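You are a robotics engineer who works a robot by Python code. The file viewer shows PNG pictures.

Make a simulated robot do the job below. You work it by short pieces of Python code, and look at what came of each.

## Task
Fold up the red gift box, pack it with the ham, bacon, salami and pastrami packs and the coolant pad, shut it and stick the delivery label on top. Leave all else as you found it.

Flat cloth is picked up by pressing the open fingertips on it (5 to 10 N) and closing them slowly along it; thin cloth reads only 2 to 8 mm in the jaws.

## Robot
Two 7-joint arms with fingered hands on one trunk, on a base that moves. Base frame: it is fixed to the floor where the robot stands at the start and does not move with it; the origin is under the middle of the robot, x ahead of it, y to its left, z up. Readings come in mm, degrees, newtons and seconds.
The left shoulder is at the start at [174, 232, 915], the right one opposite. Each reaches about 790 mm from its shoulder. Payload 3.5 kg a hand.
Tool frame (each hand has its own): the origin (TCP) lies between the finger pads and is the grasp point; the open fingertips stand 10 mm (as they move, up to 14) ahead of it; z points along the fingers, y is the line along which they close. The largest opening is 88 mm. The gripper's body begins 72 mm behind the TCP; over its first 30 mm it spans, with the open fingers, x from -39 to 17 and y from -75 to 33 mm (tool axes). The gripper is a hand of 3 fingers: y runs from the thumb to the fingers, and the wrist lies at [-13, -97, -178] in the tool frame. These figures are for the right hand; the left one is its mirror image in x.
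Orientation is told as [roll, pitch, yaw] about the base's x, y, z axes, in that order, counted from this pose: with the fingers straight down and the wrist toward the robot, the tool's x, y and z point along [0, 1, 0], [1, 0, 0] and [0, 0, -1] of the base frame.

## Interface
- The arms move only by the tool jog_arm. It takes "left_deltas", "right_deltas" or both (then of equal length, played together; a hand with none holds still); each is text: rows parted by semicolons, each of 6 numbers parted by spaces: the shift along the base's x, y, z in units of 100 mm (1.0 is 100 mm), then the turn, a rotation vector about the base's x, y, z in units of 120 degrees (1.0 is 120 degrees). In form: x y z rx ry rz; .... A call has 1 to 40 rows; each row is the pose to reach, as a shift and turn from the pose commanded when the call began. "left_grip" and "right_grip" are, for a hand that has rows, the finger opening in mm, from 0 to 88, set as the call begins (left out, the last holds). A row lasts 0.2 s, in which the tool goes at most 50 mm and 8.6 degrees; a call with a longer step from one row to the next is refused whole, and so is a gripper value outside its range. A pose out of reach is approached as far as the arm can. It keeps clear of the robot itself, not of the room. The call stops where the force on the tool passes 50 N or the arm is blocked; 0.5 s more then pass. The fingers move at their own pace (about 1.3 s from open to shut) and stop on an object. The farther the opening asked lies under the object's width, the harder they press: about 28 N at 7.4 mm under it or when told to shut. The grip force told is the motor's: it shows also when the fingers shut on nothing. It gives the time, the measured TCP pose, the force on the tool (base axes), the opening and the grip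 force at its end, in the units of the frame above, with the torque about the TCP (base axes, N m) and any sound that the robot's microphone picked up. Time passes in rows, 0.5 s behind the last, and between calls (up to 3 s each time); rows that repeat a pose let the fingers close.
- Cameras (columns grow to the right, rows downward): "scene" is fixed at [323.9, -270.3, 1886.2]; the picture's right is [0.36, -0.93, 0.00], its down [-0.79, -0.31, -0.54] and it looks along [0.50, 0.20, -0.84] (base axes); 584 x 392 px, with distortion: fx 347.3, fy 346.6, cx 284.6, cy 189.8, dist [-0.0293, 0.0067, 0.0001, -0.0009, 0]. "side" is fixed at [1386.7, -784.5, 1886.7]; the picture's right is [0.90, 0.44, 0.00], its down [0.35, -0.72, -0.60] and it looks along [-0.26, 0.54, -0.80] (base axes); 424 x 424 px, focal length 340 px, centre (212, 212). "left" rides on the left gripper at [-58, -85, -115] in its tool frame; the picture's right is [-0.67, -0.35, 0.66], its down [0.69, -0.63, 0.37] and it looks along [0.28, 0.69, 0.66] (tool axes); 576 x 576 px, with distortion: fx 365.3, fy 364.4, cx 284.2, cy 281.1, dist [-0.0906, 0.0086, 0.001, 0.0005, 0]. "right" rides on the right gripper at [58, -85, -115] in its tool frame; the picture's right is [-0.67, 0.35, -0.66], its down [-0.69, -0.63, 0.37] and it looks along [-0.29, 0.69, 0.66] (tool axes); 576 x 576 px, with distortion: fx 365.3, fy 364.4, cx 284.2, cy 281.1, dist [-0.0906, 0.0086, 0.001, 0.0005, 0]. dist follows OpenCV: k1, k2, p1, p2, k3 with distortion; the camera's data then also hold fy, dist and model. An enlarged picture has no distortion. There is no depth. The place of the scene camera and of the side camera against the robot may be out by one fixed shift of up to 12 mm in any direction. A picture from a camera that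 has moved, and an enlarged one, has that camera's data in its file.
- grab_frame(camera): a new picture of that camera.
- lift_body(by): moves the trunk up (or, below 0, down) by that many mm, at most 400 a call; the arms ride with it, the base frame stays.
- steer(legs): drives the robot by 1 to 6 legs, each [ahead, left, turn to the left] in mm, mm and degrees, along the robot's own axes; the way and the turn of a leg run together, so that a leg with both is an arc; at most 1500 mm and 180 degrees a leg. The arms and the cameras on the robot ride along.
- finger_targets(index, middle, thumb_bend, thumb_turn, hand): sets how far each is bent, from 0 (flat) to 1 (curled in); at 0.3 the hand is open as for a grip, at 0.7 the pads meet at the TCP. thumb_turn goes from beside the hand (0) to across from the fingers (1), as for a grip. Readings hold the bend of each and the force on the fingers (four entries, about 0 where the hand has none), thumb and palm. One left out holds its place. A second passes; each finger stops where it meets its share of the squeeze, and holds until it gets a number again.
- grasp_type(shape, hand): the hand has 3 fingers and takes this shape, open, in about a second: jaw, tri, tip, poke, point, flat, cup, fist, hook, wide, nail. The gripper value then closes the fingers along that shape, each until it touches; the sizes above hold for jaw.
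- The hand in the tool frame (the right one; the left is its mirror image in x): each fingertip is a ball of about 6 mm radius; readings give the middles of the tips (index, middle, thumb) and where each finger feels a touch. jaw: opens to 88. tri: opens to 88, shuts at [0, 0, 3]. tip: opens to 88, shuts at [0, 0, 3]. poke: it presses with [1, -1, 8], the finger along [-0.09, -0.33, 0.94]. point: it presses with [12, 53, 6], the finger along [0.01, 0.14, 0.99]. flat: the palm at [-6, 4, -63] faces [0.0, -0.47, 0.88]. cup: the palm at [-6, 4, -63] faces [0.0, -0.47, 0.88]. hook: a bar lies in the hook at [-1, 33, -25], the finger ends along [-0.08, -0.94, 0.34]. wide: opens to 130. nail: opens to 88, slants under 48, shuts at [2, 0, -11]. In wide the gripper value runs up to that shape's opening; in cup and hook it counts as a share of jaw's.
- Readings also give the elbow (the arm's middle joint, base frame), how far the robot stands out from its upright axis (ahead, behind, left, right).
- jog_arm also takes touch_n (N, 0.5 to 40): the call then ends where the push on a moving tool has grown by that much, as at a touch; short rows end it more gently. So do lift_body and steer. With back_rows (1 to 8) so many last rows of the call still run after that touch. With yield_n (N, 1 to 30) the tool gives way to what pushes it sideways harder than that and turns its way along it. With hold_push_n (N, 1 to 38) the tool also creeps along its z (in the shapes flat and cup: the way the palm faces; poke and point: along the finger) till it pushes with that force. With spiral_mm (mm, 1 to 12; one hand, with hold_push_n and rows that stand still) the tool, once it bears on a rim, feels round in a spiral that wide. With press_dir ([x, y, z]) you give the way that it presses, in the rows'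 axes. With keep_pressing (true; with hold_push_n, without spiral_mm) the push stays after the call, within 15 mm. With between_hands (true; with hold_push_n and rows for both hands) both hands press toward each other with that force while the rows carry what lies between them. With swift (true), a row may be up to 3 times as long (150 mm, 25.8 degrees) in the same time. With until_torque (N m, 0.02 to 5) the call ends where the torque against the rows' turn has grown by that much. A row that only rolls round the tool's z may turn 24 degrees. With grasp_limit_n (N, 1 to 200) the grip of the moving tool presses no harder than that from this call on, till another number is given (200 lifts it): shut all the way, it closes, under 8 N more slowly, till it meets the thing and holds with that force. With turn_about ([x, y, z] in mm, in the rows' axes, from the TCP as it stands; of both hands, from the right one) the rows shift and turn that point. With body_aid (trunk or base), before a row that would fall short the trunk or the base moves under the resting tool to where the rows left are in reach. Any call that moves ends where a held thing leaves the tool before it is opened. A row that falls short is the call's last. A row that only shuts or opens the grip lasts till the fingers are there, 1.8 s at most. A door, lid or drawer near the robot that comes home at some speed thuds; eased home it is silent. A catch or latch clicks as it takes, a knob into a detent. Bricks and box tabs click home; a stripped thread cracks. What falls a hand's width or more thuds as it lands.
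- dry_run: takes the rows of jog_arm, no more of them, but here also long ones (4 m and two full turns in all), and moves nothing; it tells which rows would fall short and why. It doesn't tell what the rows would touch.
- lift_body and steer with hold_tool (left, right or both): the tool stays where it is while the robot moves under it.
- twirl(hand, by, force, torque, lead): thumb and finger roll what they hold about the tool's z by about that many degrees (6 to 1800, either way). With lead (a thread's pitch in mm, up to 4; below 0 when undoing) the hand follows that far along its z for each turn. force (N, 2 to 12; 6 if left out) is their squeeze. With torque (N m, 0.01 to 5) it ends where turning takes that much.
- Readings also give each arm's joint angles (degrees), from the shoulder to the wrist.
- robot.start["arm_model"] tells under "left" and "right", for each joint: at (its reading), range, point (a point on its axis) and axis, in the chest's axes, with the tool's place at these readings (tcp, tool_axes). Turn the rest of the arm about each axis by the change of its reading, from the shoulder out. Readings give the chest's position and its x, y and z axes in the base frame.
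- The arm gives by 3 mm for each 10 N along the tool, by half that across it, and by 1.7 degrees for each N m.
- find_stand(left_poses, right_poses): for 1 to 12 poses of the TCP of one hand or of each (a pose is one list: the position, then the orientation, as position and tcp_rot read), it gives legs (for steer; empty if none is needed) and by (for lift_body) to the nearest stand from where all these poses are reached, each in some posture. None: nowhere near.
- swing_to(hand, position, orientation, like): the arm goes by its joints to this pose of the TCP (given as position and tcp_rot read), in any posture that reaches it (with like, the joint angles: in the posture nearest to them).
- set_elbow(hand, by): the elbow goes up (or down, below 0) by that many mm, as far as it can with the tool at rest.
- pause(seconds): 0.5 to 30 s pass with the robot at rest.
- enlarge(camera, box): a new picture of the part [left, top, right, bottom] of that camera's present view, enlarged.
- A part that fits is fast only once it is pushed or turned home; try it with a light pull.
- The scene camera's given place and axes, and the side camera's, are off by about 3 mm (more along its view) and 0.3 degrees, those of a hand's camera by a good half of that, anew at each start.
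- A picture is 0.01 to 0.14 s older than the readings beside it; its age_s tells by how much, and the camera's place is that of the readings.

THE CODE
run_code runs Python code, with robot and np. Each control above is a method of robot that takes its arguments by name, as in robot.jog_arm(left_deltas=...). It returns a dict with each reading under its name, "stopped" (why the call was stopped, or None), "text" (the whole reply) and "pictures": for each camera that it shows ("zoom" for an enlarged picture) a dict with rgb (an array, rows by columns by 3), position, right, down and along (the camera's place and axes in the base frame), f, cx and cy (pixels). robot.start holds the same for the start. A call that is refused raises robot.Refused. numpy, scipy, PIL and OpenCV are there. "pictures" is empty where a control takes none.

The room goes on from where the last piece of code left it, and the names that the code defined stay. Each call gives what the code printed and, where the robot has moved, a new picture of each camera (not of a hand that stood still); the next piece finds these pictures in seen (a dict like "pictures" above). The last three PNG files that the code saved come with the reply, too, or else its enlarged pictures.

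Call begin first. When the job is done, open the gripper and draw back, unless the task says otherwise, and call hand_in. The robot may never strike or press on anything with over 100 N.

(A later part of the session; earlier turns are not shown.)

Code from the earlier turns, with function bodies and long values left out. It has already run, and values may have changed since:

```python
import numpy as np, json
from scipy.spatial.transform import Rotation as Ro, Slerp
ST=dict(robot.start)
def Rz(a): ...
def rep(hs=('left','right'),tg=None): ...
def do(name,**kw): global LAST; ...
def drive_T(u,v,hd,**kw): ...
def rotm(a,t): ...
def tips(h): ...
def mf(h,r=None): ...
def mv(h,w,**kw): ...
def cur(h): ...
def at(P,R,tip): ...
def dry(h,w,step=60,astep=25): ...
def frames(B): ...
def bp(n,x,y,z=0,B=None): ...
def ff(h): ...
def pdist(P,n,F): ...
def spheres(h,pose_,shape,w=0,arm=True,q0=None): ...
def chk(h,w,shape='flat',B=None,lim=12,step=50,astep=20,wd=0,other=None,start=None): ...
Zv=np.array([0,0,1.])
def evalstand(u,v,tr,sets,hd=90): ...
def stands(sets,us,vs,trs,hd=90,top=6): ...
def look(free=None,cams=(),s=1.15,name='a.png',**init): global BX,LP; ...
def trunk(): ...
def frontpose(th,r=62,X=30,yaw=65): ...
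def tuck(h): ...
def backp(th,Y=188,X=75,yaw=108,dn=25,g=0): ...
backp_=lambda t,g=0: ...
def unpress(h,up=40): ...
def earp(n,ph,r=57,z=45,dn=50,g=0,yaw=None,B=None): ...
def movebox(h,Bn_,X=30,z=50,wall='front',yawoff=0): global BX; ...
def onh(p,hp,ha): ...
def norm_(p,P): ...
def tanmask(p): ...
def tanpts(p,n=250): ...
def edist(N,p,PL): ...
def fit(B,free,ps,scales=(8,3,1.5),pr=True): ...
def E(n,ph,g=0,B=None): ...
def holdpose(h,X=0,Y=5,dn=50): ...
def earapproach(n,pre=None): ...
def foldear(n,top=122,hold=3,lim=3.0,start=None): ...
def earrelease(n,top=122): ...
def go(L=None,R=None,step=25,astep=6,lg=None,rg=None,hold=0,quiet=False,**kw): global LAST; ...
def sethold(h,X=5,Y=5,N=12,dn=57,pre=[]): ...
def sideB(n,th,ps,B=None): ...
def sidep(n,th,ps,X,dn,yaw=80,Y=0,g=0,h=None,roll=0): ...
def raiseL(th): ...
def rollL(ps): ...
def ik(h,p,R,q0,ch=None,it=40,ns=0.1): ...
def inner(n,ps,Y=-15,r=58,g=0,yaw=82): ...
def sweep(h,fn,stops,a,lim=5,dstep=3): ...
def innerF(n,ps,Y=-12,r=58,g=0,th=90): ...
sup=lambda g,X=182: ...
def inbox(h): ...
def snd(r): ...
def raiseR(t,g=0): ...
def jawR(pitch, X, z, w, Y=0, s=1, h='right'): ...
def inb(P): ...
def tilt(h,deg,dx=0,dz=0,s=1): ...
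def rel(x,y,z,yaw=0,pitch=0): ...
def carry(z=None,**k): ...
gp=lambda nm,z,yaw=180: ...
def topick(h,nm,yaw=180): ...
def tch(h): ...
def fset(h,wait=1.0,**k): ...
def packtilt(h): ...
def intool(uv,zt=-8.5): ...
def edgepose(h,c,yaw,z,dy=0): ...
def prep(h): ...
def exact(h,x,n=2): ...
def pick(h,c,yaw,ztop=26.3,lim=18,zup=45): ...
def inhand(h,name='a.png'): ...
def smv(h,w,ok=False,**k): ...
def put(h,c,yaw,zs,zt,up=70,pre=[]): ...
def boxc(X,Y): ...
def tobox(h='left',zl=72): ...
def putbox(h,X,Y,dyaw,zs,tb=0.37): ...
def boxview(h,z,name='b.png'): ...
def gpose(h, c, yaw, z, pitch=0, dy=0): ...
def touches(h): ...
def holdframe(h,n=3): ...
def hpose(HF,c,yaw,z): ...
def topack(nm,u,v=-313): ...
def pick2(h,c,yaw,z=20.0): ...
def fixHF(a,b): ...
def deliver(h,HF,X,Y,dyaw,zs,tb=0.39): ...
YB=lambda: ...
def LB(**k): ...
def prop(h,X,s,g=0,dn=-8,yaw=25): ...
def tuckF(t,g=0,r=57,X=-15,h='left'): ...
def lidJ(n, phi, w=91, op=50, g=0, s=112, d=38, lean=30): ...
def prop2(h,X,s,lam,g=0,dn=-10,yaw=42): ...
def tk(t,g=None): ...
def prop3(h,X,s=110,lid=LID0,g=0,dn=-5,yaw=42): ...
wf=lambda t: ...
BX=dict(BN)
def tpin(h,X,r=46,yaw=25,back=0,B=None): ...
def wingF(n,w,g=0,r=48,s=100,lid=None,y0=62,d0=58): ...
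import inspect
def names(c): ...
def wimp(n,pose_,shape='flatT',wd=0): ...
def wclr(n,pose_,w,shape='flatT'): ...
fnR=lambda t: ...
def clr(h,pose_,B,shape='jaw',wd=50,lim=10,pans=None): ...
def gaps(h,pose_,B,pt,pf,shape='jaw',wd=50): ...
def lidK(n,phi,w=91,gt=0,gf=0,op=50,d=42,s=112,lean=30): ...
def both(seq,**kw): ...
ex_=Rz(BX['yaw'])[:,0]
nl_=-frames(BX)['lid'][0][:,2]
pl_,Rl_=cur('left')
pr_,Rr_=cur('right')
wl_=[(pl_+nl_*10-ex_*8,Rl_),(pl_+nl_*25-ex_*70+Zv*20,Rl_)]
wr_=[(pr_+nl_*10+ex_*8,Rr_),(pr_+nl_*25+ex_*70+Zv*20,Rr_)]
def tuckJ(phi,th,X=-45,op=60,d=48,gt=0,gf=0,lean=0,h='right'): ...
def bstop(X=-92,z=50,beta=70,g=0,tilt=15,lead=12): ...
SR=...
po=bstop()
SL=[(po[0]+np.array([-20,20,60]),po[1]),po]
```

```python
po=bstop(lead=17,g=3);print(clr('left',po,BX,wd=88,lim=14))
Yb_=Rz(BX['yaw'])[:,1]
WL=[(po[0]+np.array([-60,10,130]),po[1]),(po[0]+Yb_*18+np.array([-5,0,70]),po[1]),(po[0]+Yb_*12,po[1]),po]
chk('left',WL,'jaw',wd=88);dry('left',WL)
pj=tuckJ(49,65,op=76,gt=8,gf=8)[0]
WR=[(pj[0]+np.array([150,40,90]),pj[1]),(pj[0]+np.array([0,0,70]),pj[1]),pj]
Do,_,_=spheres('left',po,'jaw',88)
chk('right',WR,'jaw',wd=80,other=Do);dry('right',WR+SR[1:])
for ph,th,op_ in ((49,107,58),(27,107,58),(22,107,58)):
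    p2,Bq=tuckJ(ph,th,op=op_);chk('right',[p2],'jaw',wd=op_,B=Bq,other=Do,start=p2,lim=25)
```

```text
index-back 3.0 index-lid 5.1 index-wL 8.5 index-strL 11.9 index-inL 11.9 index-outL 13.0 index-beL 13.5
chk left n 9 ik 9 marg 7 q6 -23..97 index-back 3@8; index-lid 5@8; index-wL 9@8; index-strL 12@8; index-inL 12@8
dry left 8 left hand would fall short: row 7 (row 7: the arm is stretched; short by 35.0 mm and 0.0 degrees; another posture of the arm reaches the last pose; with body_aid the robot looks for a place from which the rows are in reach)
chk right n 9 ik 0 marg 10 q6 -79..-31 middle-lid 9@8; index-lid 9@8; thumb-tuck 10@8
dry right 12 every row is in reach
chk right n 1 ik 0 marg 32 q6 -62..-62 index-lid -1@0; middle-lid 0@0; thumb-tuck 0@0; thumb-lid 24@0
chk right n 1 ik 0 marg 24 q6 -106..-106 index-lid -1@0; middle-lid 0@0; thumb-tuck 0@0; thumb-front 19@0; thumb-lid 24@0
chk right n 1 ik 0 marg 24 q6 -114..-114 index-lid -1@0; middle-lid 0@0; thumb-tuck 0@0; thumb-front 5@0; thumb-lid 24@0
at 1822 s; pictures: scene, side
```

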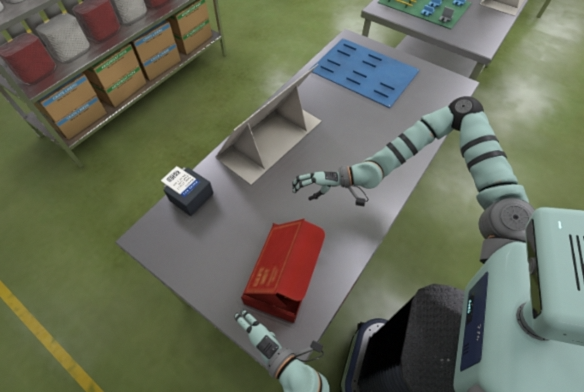

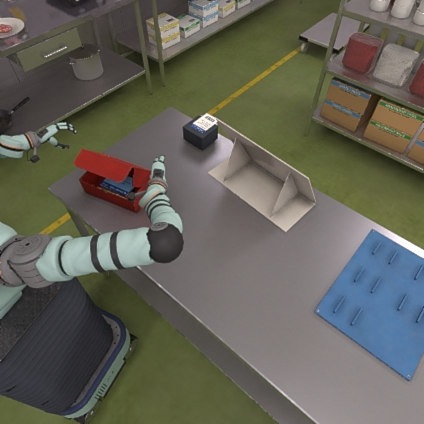

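```python
pl_,Rl_=cur('left');pr_,Rr_=cur('right')
wl_=[(pl_+np.array([-40,0,60]),Rl_),(np.array([-40,150,330.]),Rl_)];wr_=[(pr_+np.array([30,0,60]),Rr_),(np.array([430,270,345.]),Rr_)]
chk('left',wl_,'jaw',wd=50);chk('right',wr_,'jaw',wd=50);assert dry('left',wl_) and dry('right',wr_)
r=go(L=wl_,R=wr_,step=30)
drive_T(300,-345,90);rep();print(trunk())
look('u v yaw lid tuck',cams=[])
```

```text
chk left n 4 ik 0 marg 23 q6 -44..-32 
chk right n 5 ik 0 marg 24 q6 -27..-17 
dry left 4 every row is in reach
dry right 4 every row is in reach
L [-40.7 148.  332.1] err 3.0/0.1 F [-0.4  0.3  0.5] w 49.3 g 0.0 ff [0.1, 0.1, 0.0, 0.1, 0.0, 0.1] el [-201. -299.  366.] q [60, 88, -40, 117, 52, -32, 72]
R [430.6 270.3 346.7] err 1.8/0.2 F [-0.5  0.4  0.5] w 50.1 g 0.1 ff [0.0, 0.0, 0.1, 0.0, 0.1, 0.0] el [769. -59. 478.] q [127, 92, -120, 116, 7, -16, 122]
base T [ 298. -349.] 90.8
L [ 46.9 228.6 331.6]  F [ 0.7 -1.3 -0.1] w 49.3 g 0.0 ff [0.0, 0.0, 0.0, 0.1, 0.0, 0.1] el [-219. -172.  368.] q [59, 88, -40, 117, 52, -32, 72]
R [535.8 235.4 346.3]  F [-0.5 -0.2  0.7] w 50.1 g 0.0 ff [0.0, 0.0, 0.1, 0.0, 0.0, 0.0] el [ 789. -164.  480.] q [127, 92, -120, 116, 7, -16, 122]
232.0
fit {'u': 243.2, 'v': 198.5, 'yaw': 375.5, 'lid': 40.5, 'tuck': 64.7} med 1.09
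at 1825 s; pictures: scene, right, left, side, a.png
```

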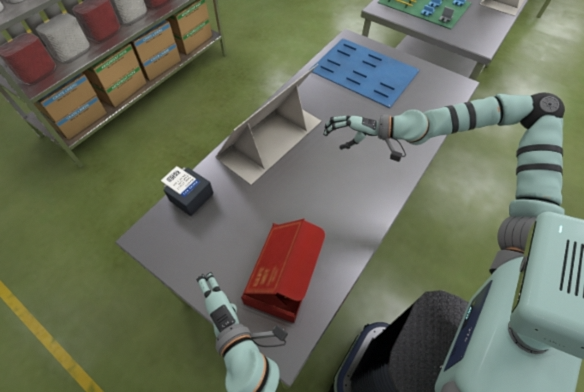

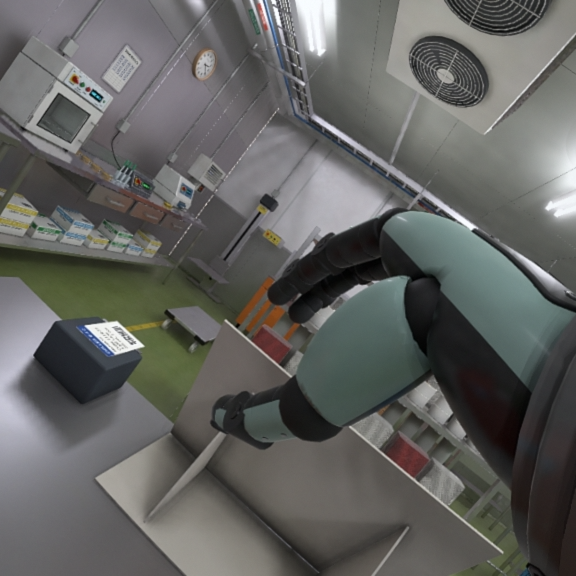

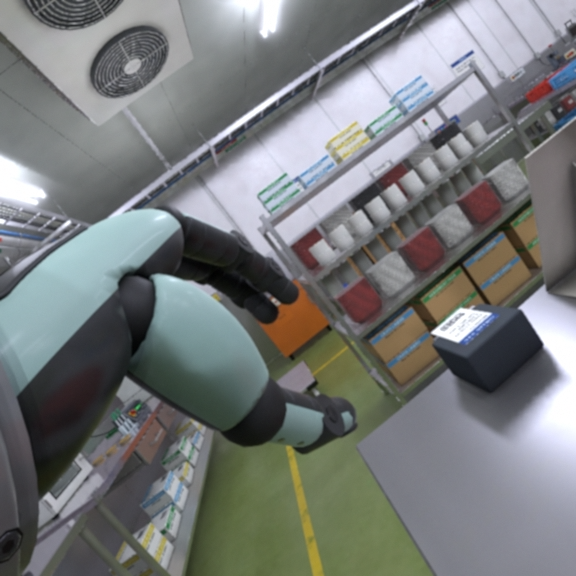

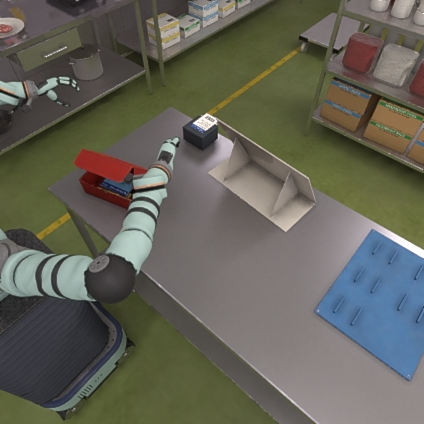

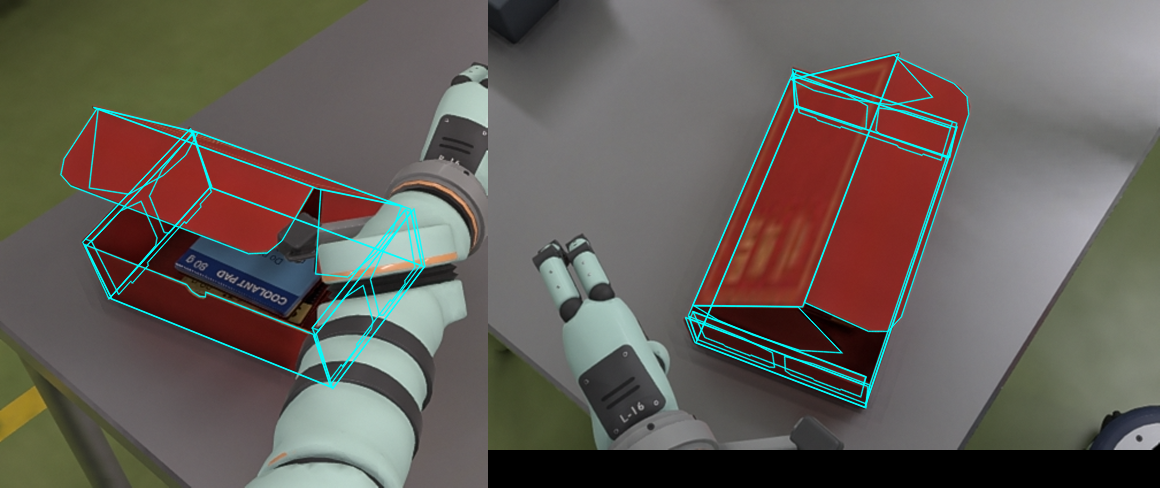

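```python
po=bstop(lead=17,g=3);Yb_=Rz(BX['yaw'])[:,1]
WL=[(po[0]+np.array([-50,20,170]),po[1]),(po[0]+Yb_*18+np.array([-5,0,70]),po[1]),(po[0]+Yb_*12,po[1]),po]
chk('left',WL,'jaw',wd=88);assert dry('left',WL)
pj=tuckJ(49,65,op=76,gt=8,gf=8)[0]
WR=[(pj[0]+np.array([170,20,110]),pj[1]),(pj[0]+np.array([0,0,70]),pj[1]),pj]
chk('right',WR,'jaw',wd=80);assert dry('right',WR+SR[1:])
r=smv('left',WL[:2],lg=88);r=smv('left',WL[2:3],step=15,hold=1)
r=smv('right',WR[:2],rg=76,hold=2)
look('u v yaw lid tuck back front',cams=['left','right'])
print(inb(tips('left')).round(1),ST['right_fingertips'])
```

```text
chk left n 9 ik 0 marg 18 q6 -83..-26 index-back 3@8; index-lid 5@8; index-wL 9@8; index-strL 12@8; index-inL 12@8
dry left 8 every row is in reach
chk right n 10 ik 0 marg 5 q6 -79..-15 middle-lid 9@9; index-lid 9@9; thumb-tuck 10@9
dry right 12 every row is in reach
L [ 79.1 251.9 114.1] err 1.1/0.3 F [0.9 1.  0. ] w 85.8 g 0.2 ff [0.1, 0.0, 0.0, 0.0, 0.1, 0.1] el [-130.  -59.  290.] q [68, 57, -57, 67, 140, -66, -21]
L [ 84.7 245.4  43.9] err 1.7/0.2 F [ 0.3 -0.5 -0.6] w 85.8 g 0.0 ff [0.1, 0.1, 0.0, 0.0, 0.1, 0.0] el [-121.  -58.  249.] q [62, 52, -56, 64, 136, -62, -28]
R [208.8 159.8 260.7] err 1.9/0.3 F [-0.1 -0.   0.8] w 74.5 g 0.0 ff [0.0, 0.0, 0.0, 0.0, 0.0, 0.1] el [466. -45. 548.] q [139, 23, -116, 79, 138, -60, 73]
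fit {'u': 242.7, 'v': 199.3, 'yaw': 375.7, 'lid': 38.1, 'tuck': 65.4, 'back': 92.1, 'front': 88.5} med 2.13
[[ -93.8  100.2   52. ]
 [ -97.3  113.4   45.2]
 [-186.4   67.4   35.7]] [[5.4, 44.8, 2.9], [-9.4, 43.3, 3.3], [-0.6, -45.2, 1.5]]
at 1835 s; pictures: scene, right, left, side, a.png, b.png
```

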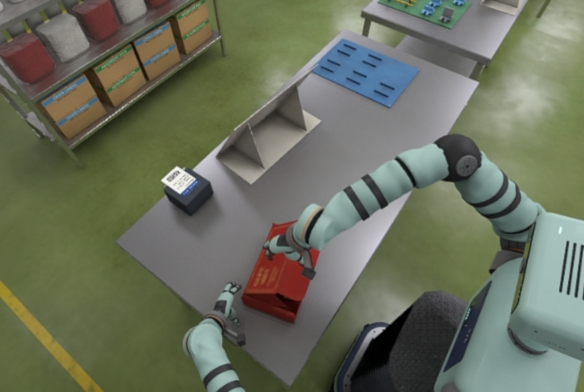

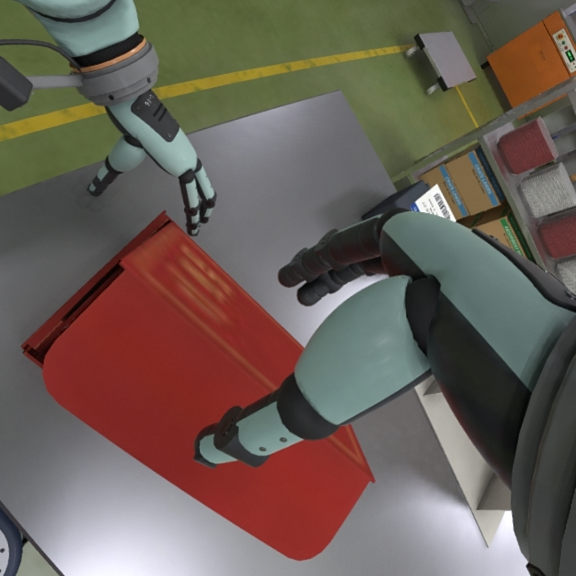

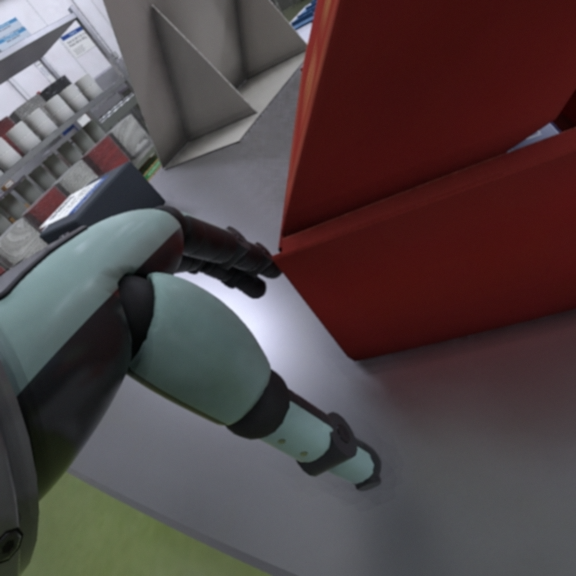

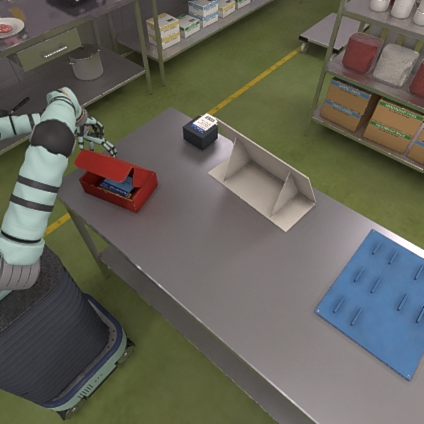

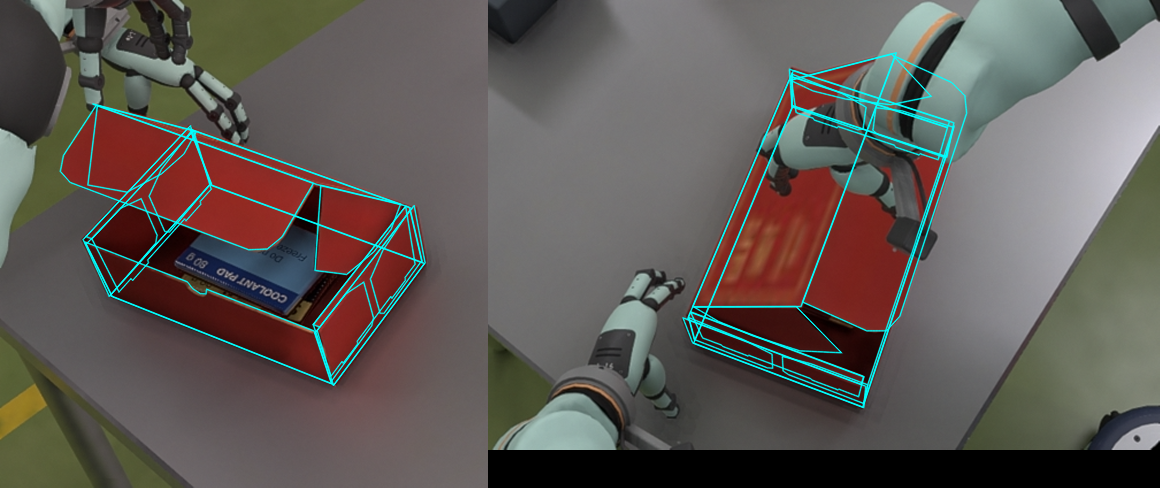

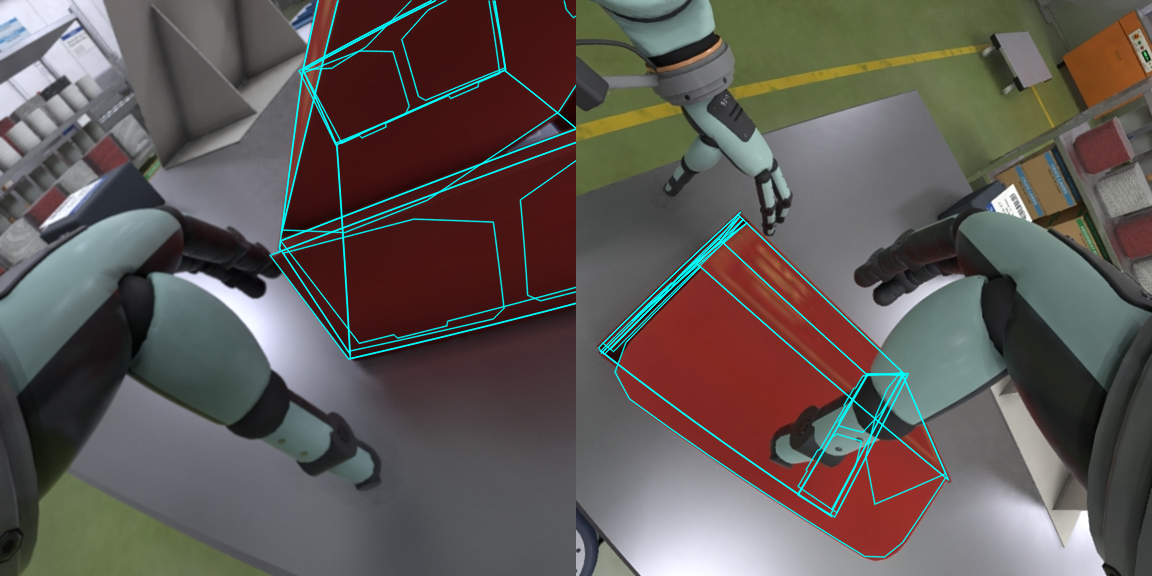

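```python
BX.update(back=91.5,lid=38.9,u=242.9,v=199.0,yaw=375.6,tuck=65.3)
r=smv('left',[bstop(lead=17,g=0.5)],step=5,hold=2)
ph0=180-BX['back']-BX['lid']
r=smv('right',[tuckJ(ph0,65,op=76,gt=8,gf=8)[0]],step=15,hold=1)
r=smv('right',[tuckJ(ph0,65,op=76,gt=1,gf=1)[0]],step=4,hold=1)
def tstep(ph,th,op,n=3,**k):
    po=tuckJ(ph,th,op=op,**k)[0];a=cur('right');d_=np.linalg.norm(po[0]-a[0]);an=np.degrees(Ro.from_matrix(po[1]@a[1].T).magnitude())
    kw={} if abs(op-tstep.op)<0.1 else dict(rg=op);tstep.op=op
    r=mv('right',[po],step=max(d_/n,0.1)+0.01,astep=max(an/n,0.1)+0.01,hold=1,quiet=True,**kw)
    print((ph,th,op),'w',ST['right_opening'] if 'right_opening' in ST else '',ff('right'),mf('right'),'L',ff('left')[:2],mf('left'),snd(r),r['stopped'] or '');return r
tstep.op=76
for a in ((48,73,76),(47,81,72),(46,90,68)):
    r=tstep(*a)
    if r['stopped'] or max(ff('right'))>12: break
look('u v yaw lid tuck back',cams=['left','right'],lid=180-91.5-a[0],tuck=a[1]-2)
```

```text
L [ 91.3 231.5  44.4] err 1.5/0.2 F [-0.3  0.7  0.2] w 85.8 g 0.0 ff [0.3, 0.1, 0.1, 0.0, 0.0, 0.0] el [-132.  -67.  256.] q [61, 55, -58, 70, 135, -58, -26]
R [207.9 156.4 192. ] err 2.1/0.5 F [ 0.  -0.2  0. ] w 74.5 g 0.0 ff [0.0, 0.0, 0.0, 0.0, 0.1, 0.1] el [455. -32. 525.] q [136, 19, -120, 82, 130, -50, 76]
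R [208.2 161.7 182.5] err 2.2/0.2 F [ 0.5  0.  -0.1] w 74.5 g 0.2 ff [0.0, 0.0, 0.0, 0.1, 0.5, 0.0] el [453. -23. 508.] q [132, 18, -119, 78, 134, -55, 73]
(48, 73, 76) w  [0.1, 0.0, 0.0, 0.0, 1.3, 0.0] [-0.24  0.14  1.3 ] L [1.4, 0.0] [1.83 1.71 0.7 ] [] 
(47, 81, 72) w  [1.6, 0.5, 0.0, 0.0, 2.1, 0.0] [1.21 0.52 1.3 ] L [1.1, 0.0] [-0.78  1.04 -0.1 ] [] 
(46, 90, 68) w  [0.7, 0.4, 0.1, 0.1, 2.1, 0.0] [0.29 0.49 1.9 ] L [0.9, 0.0] [-0.63  0.04  0.2 ] [] 
fit {'u': 242.2, 'v': 199.6, 'yaw': 375.9, 'lid': 43.3, 'tuck': 86.3, 'back': 91.9} med 2.15
at 1844 s; pictures: scene, right, left, side, a.png, b.png
```

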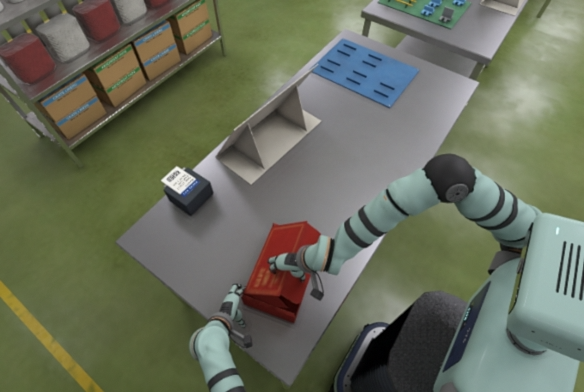

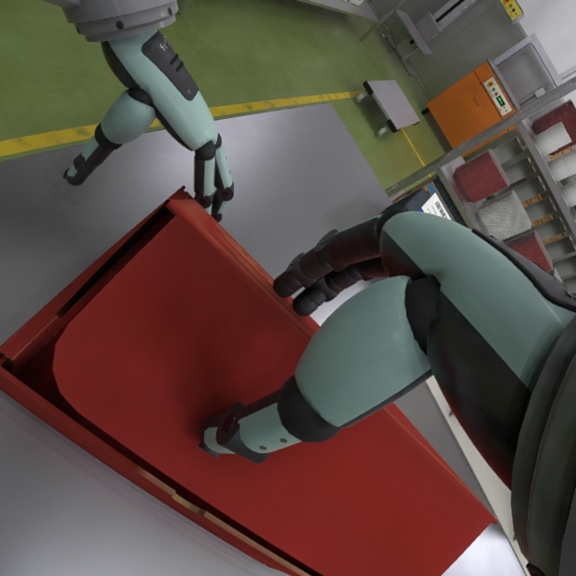

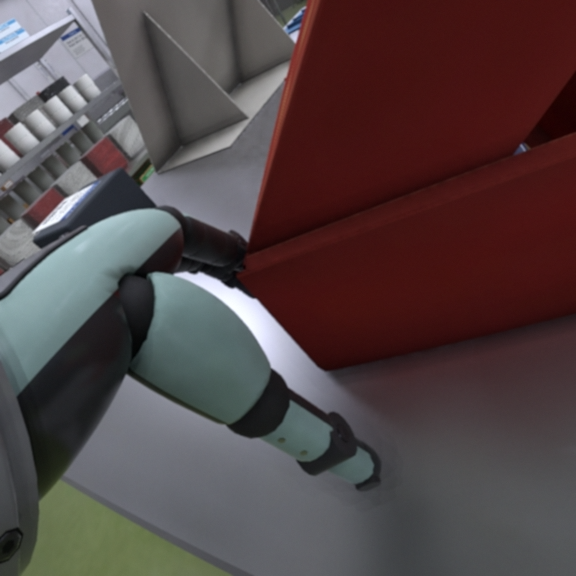

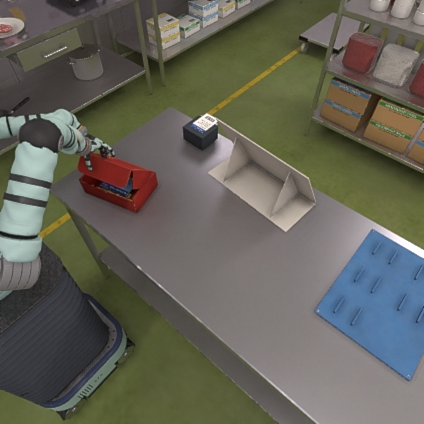

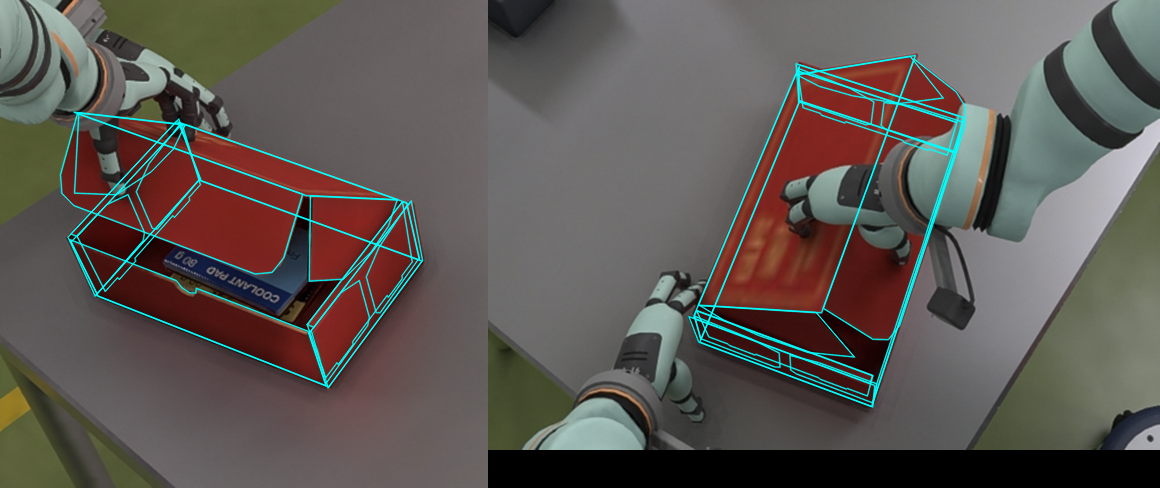

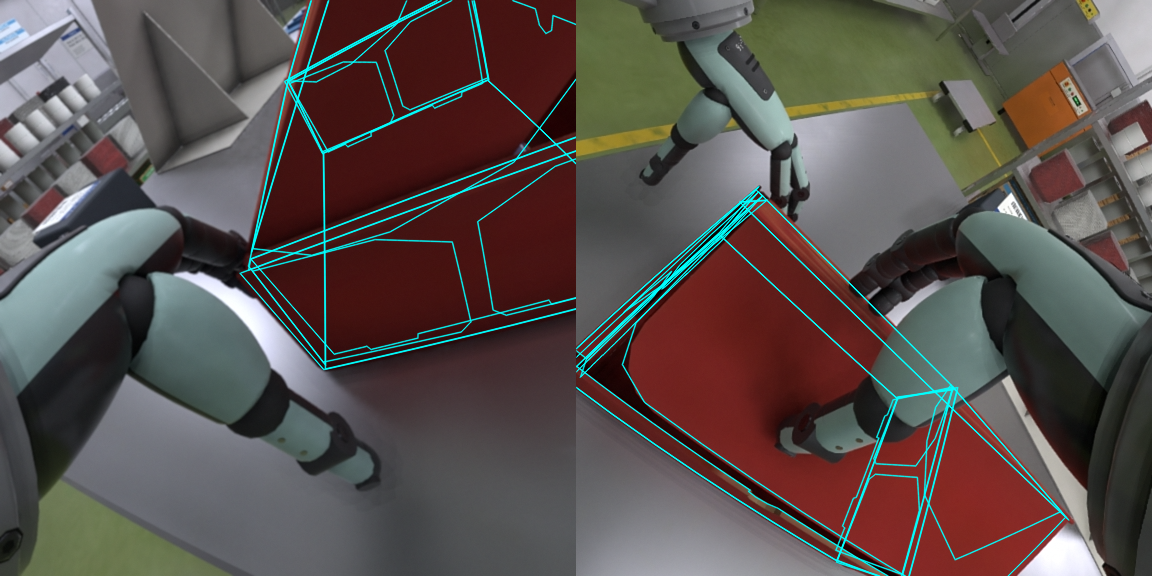

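```python
BX.update(back=91.5,u=242.6,v=199.3,yaw=375.7)
for a in ((43,100,63),(40,109,58)):
    r=tstep(*a)
    if r['stopped'] or max(ff('right'))>12: break
B1=dict(BX)
look('u v yaw lid tuck back front',cams=['left','right'],lid=180-91.5-a[0]+1,tuck=a[1]-4)
def edge(B):
    e=inb(np.array([bp('tuck',0,383,-1.5,B),bp('front',0,-156,1.5,B)]));h_=inb(np.array([bp('lid',0,157,0,B)]))[0]
    print('edge',e[0].round(1),'front rim inner',e[1].round(1),'radius edge %.1f rim %.1f'%(np.linalg.norm(e[0]-h_),np.linalg.norm(e[1]-h_)),'phi %.1f'%(180-B['back']-B['lid']))
edge(BX)
```

```text
(43, 100, 63) w  [0.0, 0.0, 0.1, 0.0, 2.7, 0.0] [ 2.   -1.76  2.6 ] L [0.4, 0.0] [-0.87  0.19  0.  ] [] 
(40, 109, 58) w  [0.4, 0.6, 0.1, 0.0, 3.7, 0.0] [ 1.79 -2.95  2.3 ] L [3.9, 0.0] [0.48 4.56 1.1 ] [] 
fit {'u': 242.3, 'v': 199.4, 'yaw': 375.8, 'lid': 49.9, 'tuck': 105.2, 'back': 91.8, 'front': 87.8} med 2.81
edge [ -0.  -73.9 109.3] front rim inner [ -0.  -80.5  78.5] radius edge 153.4 rim 157.0 phi 38.3
at 1846 s; pictures: scene, right, side, a.png, b.png
```

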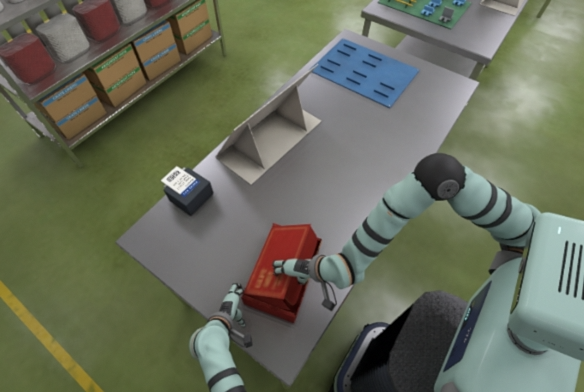

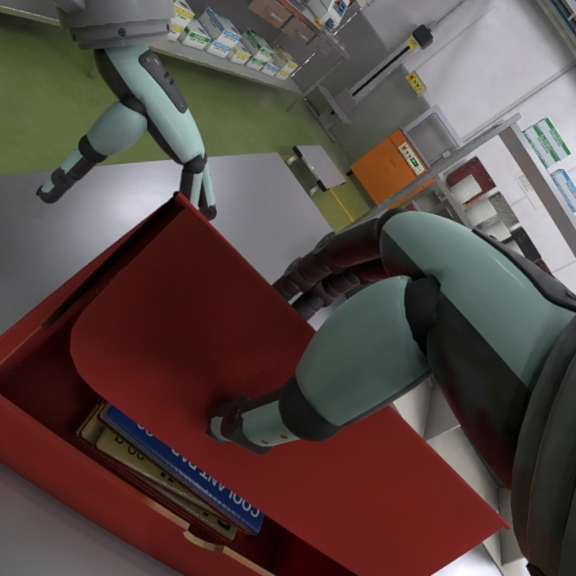

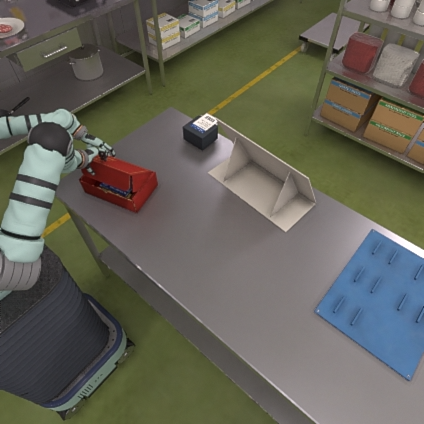

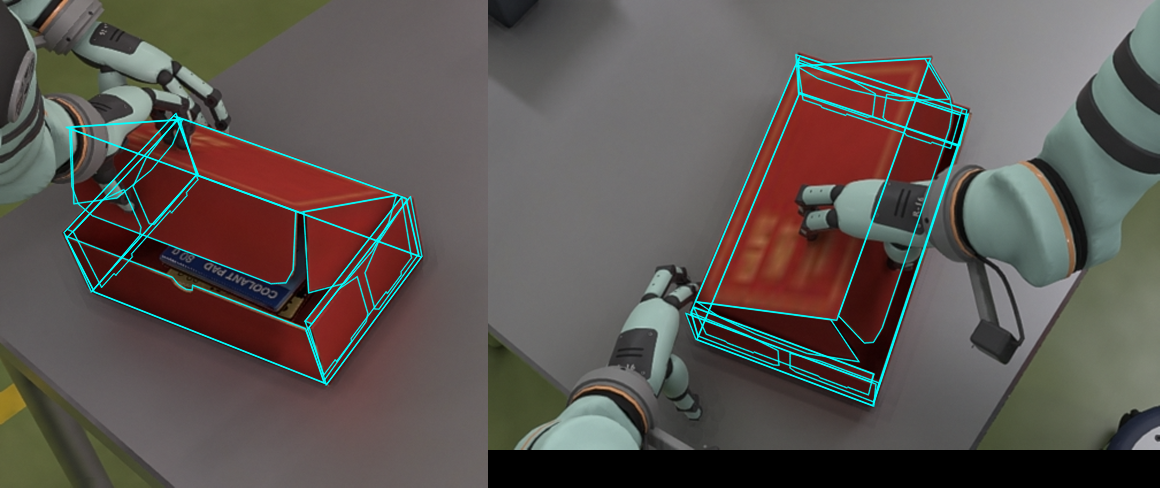

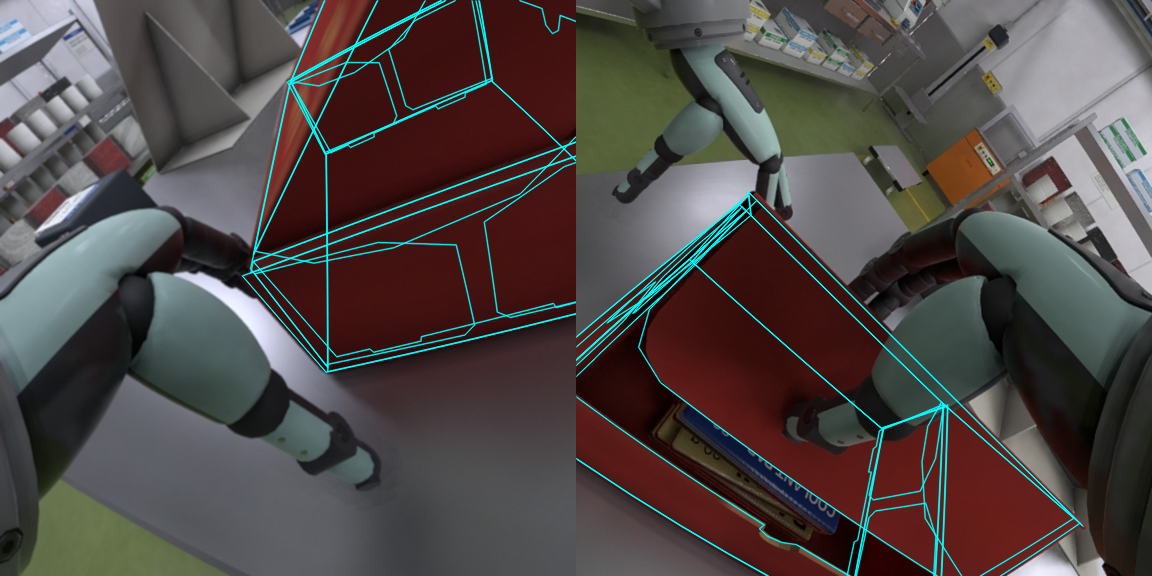

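```python
BX.update(back=91.5,u=242.6,v=199.3,yaw=375.7)
for a in ((35.5,109,58),(31,109,58)):
    r=tstep(*a)
    if r['stopped'] or max(ff('right'))>12: break
look('u v yaw lid tuck back front',cams=['left','right'],lid=180-91.5-a[0]+1.7,tuck=a[1]-4)
edge(BX)
```

```text
R [207.2 153.7 142.6] err 5.5/3.1 F [ 0.7 -1.9  1.8] w 58.8 g 0.0 ff [0.0, 0.1, 0.0, 0.0, 3.1, 0.0] el [437. -34. 514.] q [135, 15, -125, 103, 63, -52, 144]
   ! stopped in row 3 (right hand): the held thing left the tool; the commanded pose is now the measured one []
(35.5, 109, 58) w  [0.0, 0.1, 0.0, 0.0, 3.1, 0.0] [ 0.69 -1.89  1.8 ] L [3.1, 0.1] [-0.14  2.96 -0.3 ] [] stopped in row 3 (right hand): the held thing left the tool; the commanded pose is now the measured one
fit {'u': 241.9, 'v': 199.1, 'yaw': 376.4, 'lid': 51.2, 'tuck': 104.2, 'back': 92.3, 'front': 87.8} med 2.98
edge [ -0.  -76.6 105. ] front rim inner [  0.  -80.5  78.5] radius edge 154.6 rim 156.3 phi 36.5
at 1847 s; pictures: scene, right, side, a.png, b.png
```

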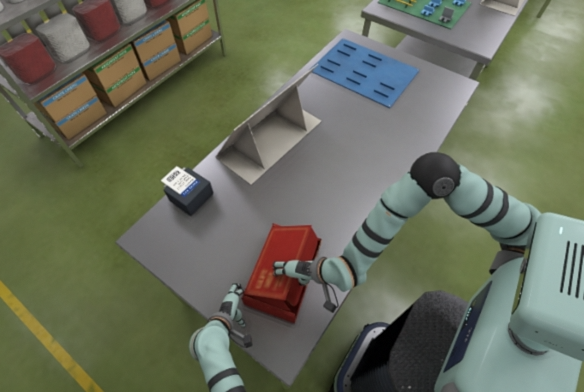

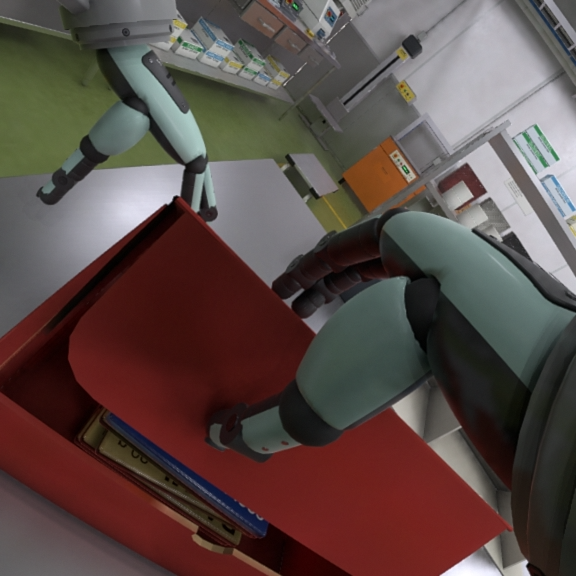

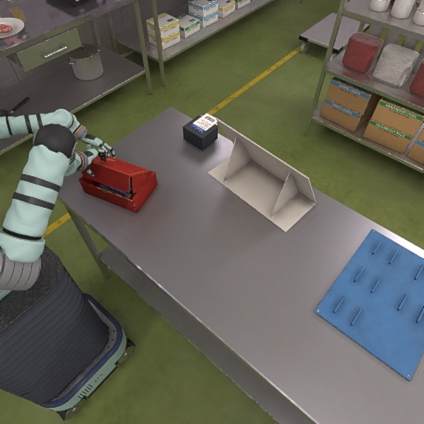

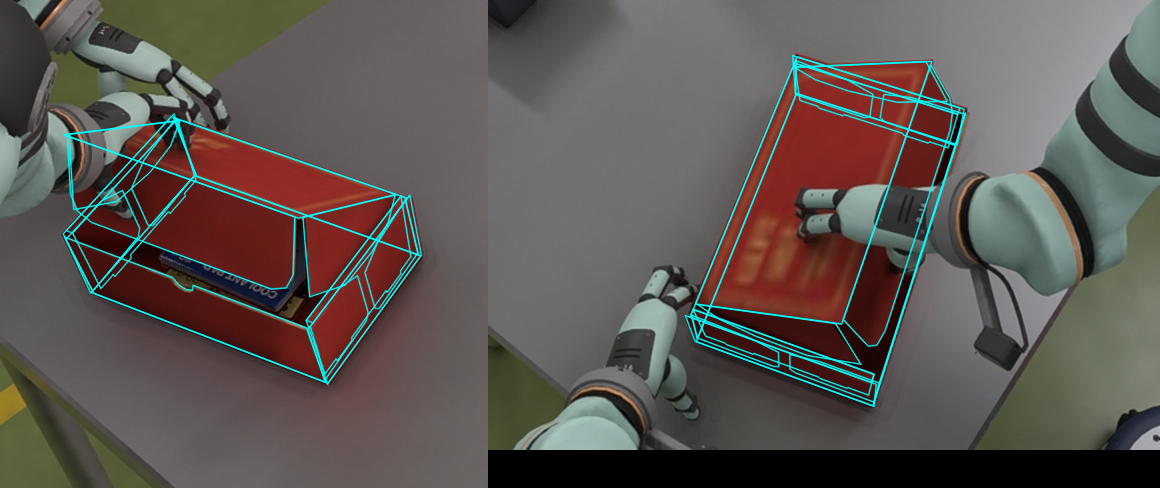

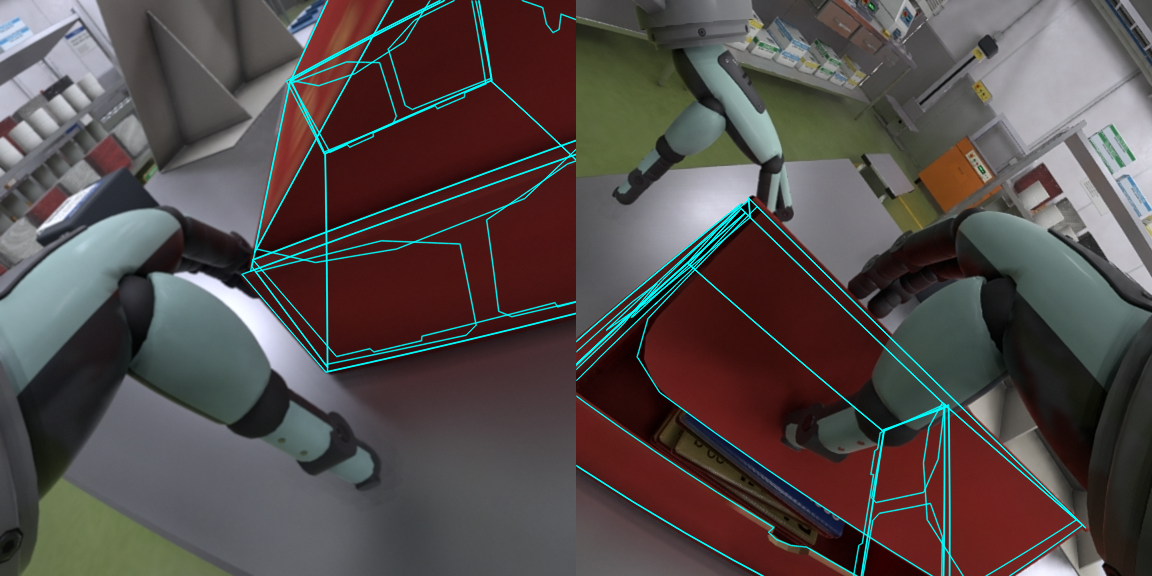

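```python
BX.update(back=91.7,u=242.3,v=199.2,yaw=376.0)
assert dry('right',[tuckJ(ph,111,op=58)[0] for ph in (34,31,27,23)])
for a in ((34,111,58),(30.5,111,58)):
    r=tstep(*a)
    if r['stopped'] or max(ff('right'))>12: break
rep(['right'])
look('u v yaw lid tuck back front',cams=['left','right'],lid=180-91.7-a[0]+1.7,tuck=a[1]-4)
edge(BX)
```

```text
dry right 4 every row is in reach
(34, 111, 58) w  [0.0, 0.0, 0.0, 0.0, 3.2, 0.0] [ 1.06 -2.1   2.3 ] L [3.2, 0.0] [-1.26  3.29 -0.5 ] [] 
(30.5, 111, 58) w  [0.0, 0.1, 0.0, 0.0, 2.7, 0.0] [ 1.18 -2.59  0.5 ] L [2.2, 0.1] [0.64 2.74 0.4 ] [] 
R [209.1 148.7 127.2]  F [ 1.2 -2.6  0.5] w 59.8 g 0.1 ff [0.0, 0.1, 0.0, 0.0, 2.7, 0.0] el [467.  -1. 467.] q [124, 19, -118, 108, 55, -73, 152]
fit {'u': 241.8, 'v': 198.6, 'yaw': 376.3, 'lid': 52.2, 'tuck': 154.5, 'back': 92.1, 'front': 88.8} med 3.95
edge [  0.  -15.5 105.5] front rim inner [ -0.  -79.1  78.5] radius edge 95.3 rim 155.3 phi 35.7
at 1850 s; pictures: scene, right, side, a.png, b.png
```

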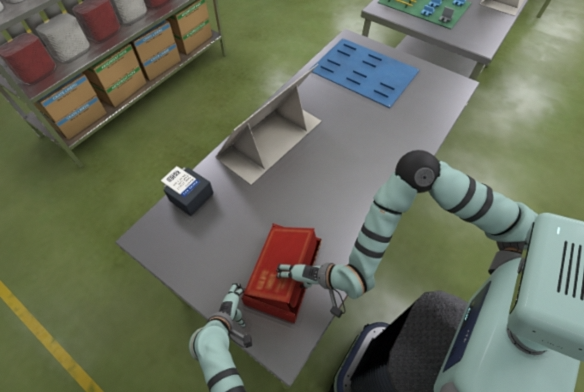

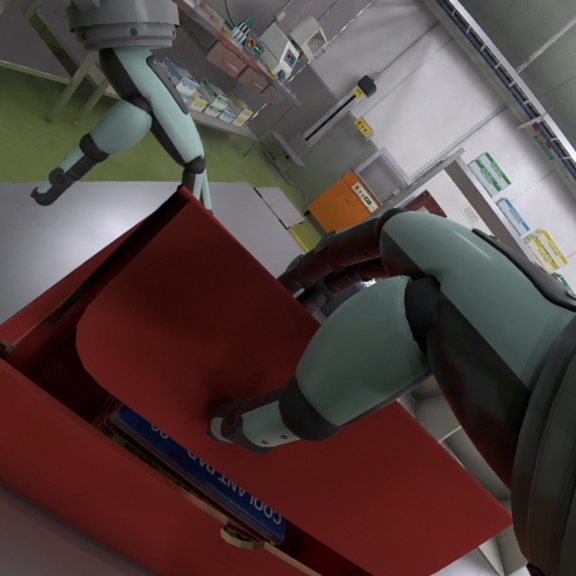

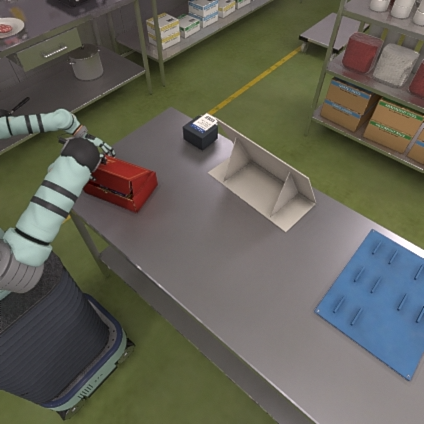

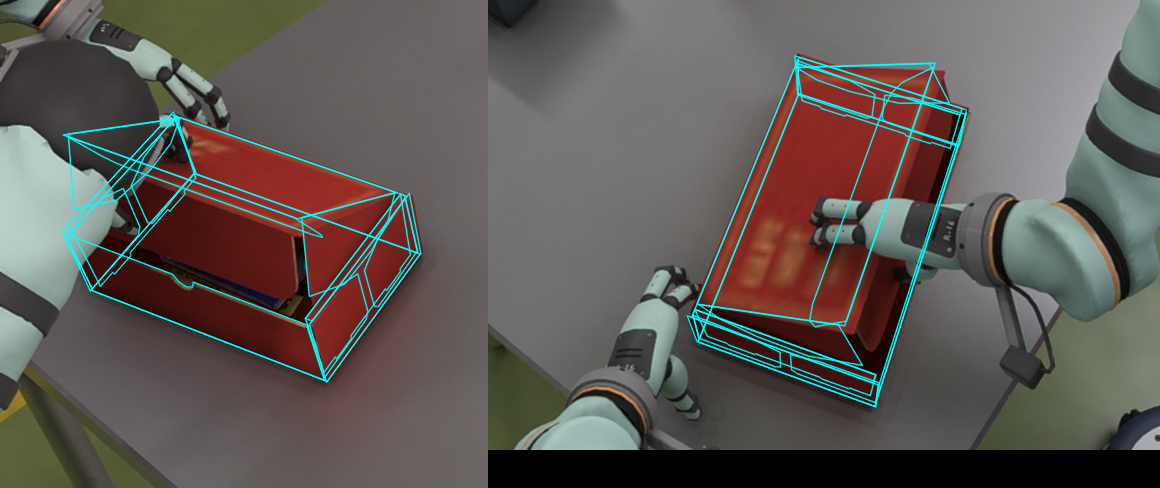

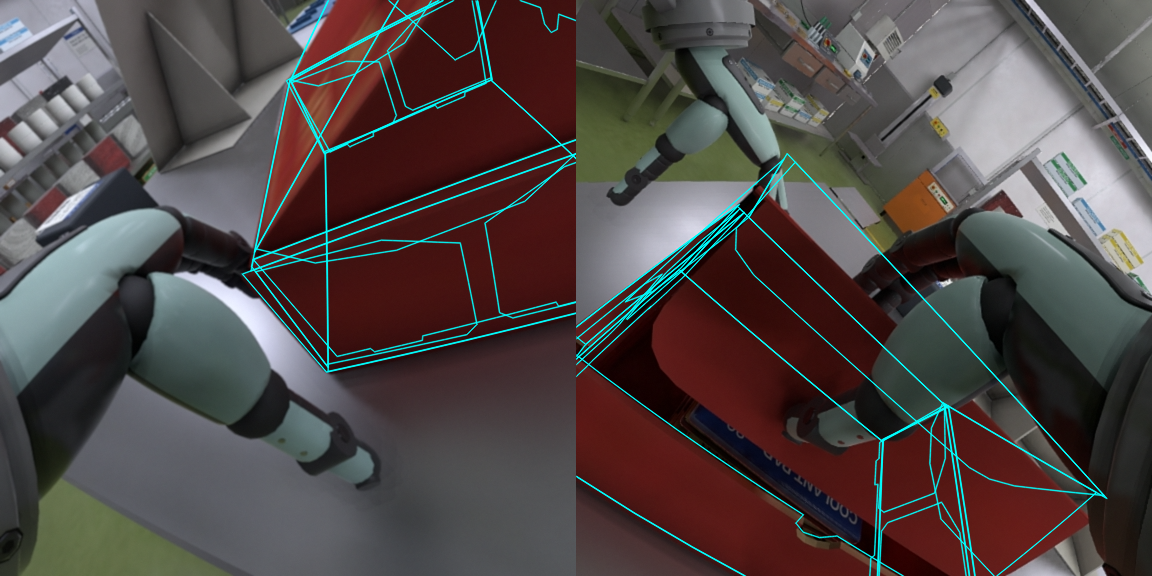

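```python
BX.update(back=91.7,u=242.1,v=199.0,yaw=376.2,front=88,lid=58.5,tuck=107)
look('lid tuck',cams=['left','right'])
edge(BX)
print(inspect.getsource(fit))
```

```text
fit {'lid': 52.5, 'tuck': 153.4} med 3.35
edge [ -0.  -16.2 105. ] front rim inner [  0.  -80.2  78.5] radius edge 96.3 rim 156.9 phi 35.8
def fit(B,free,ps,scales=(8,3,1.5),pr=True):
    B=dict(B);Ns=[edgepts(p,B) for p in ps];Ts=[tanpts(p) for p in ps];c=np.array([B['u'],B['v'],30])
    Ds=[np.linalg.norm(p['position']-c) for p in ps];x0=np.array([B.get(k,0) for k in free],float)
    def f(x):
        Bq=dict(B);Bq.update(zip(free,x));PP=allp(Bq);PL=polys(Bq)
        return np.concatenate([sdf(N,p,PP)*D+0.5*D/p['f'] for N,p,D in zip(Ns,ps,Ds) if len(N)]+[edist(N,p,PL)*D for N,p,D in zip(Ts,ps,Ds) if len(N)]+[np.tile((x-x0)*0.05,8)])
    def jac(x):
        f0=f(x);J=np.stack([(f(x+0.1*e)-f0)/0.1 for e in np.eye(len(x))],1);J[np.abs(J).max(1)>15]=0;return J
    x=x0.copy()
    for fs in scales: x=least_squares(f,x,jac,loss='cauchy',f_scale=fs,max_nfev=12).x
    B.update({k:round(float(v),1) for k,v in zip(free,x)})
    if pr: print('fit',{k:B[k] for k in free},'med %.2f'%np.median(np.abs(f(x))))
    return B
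at 1850 s; pictures: a.png, b.png
```

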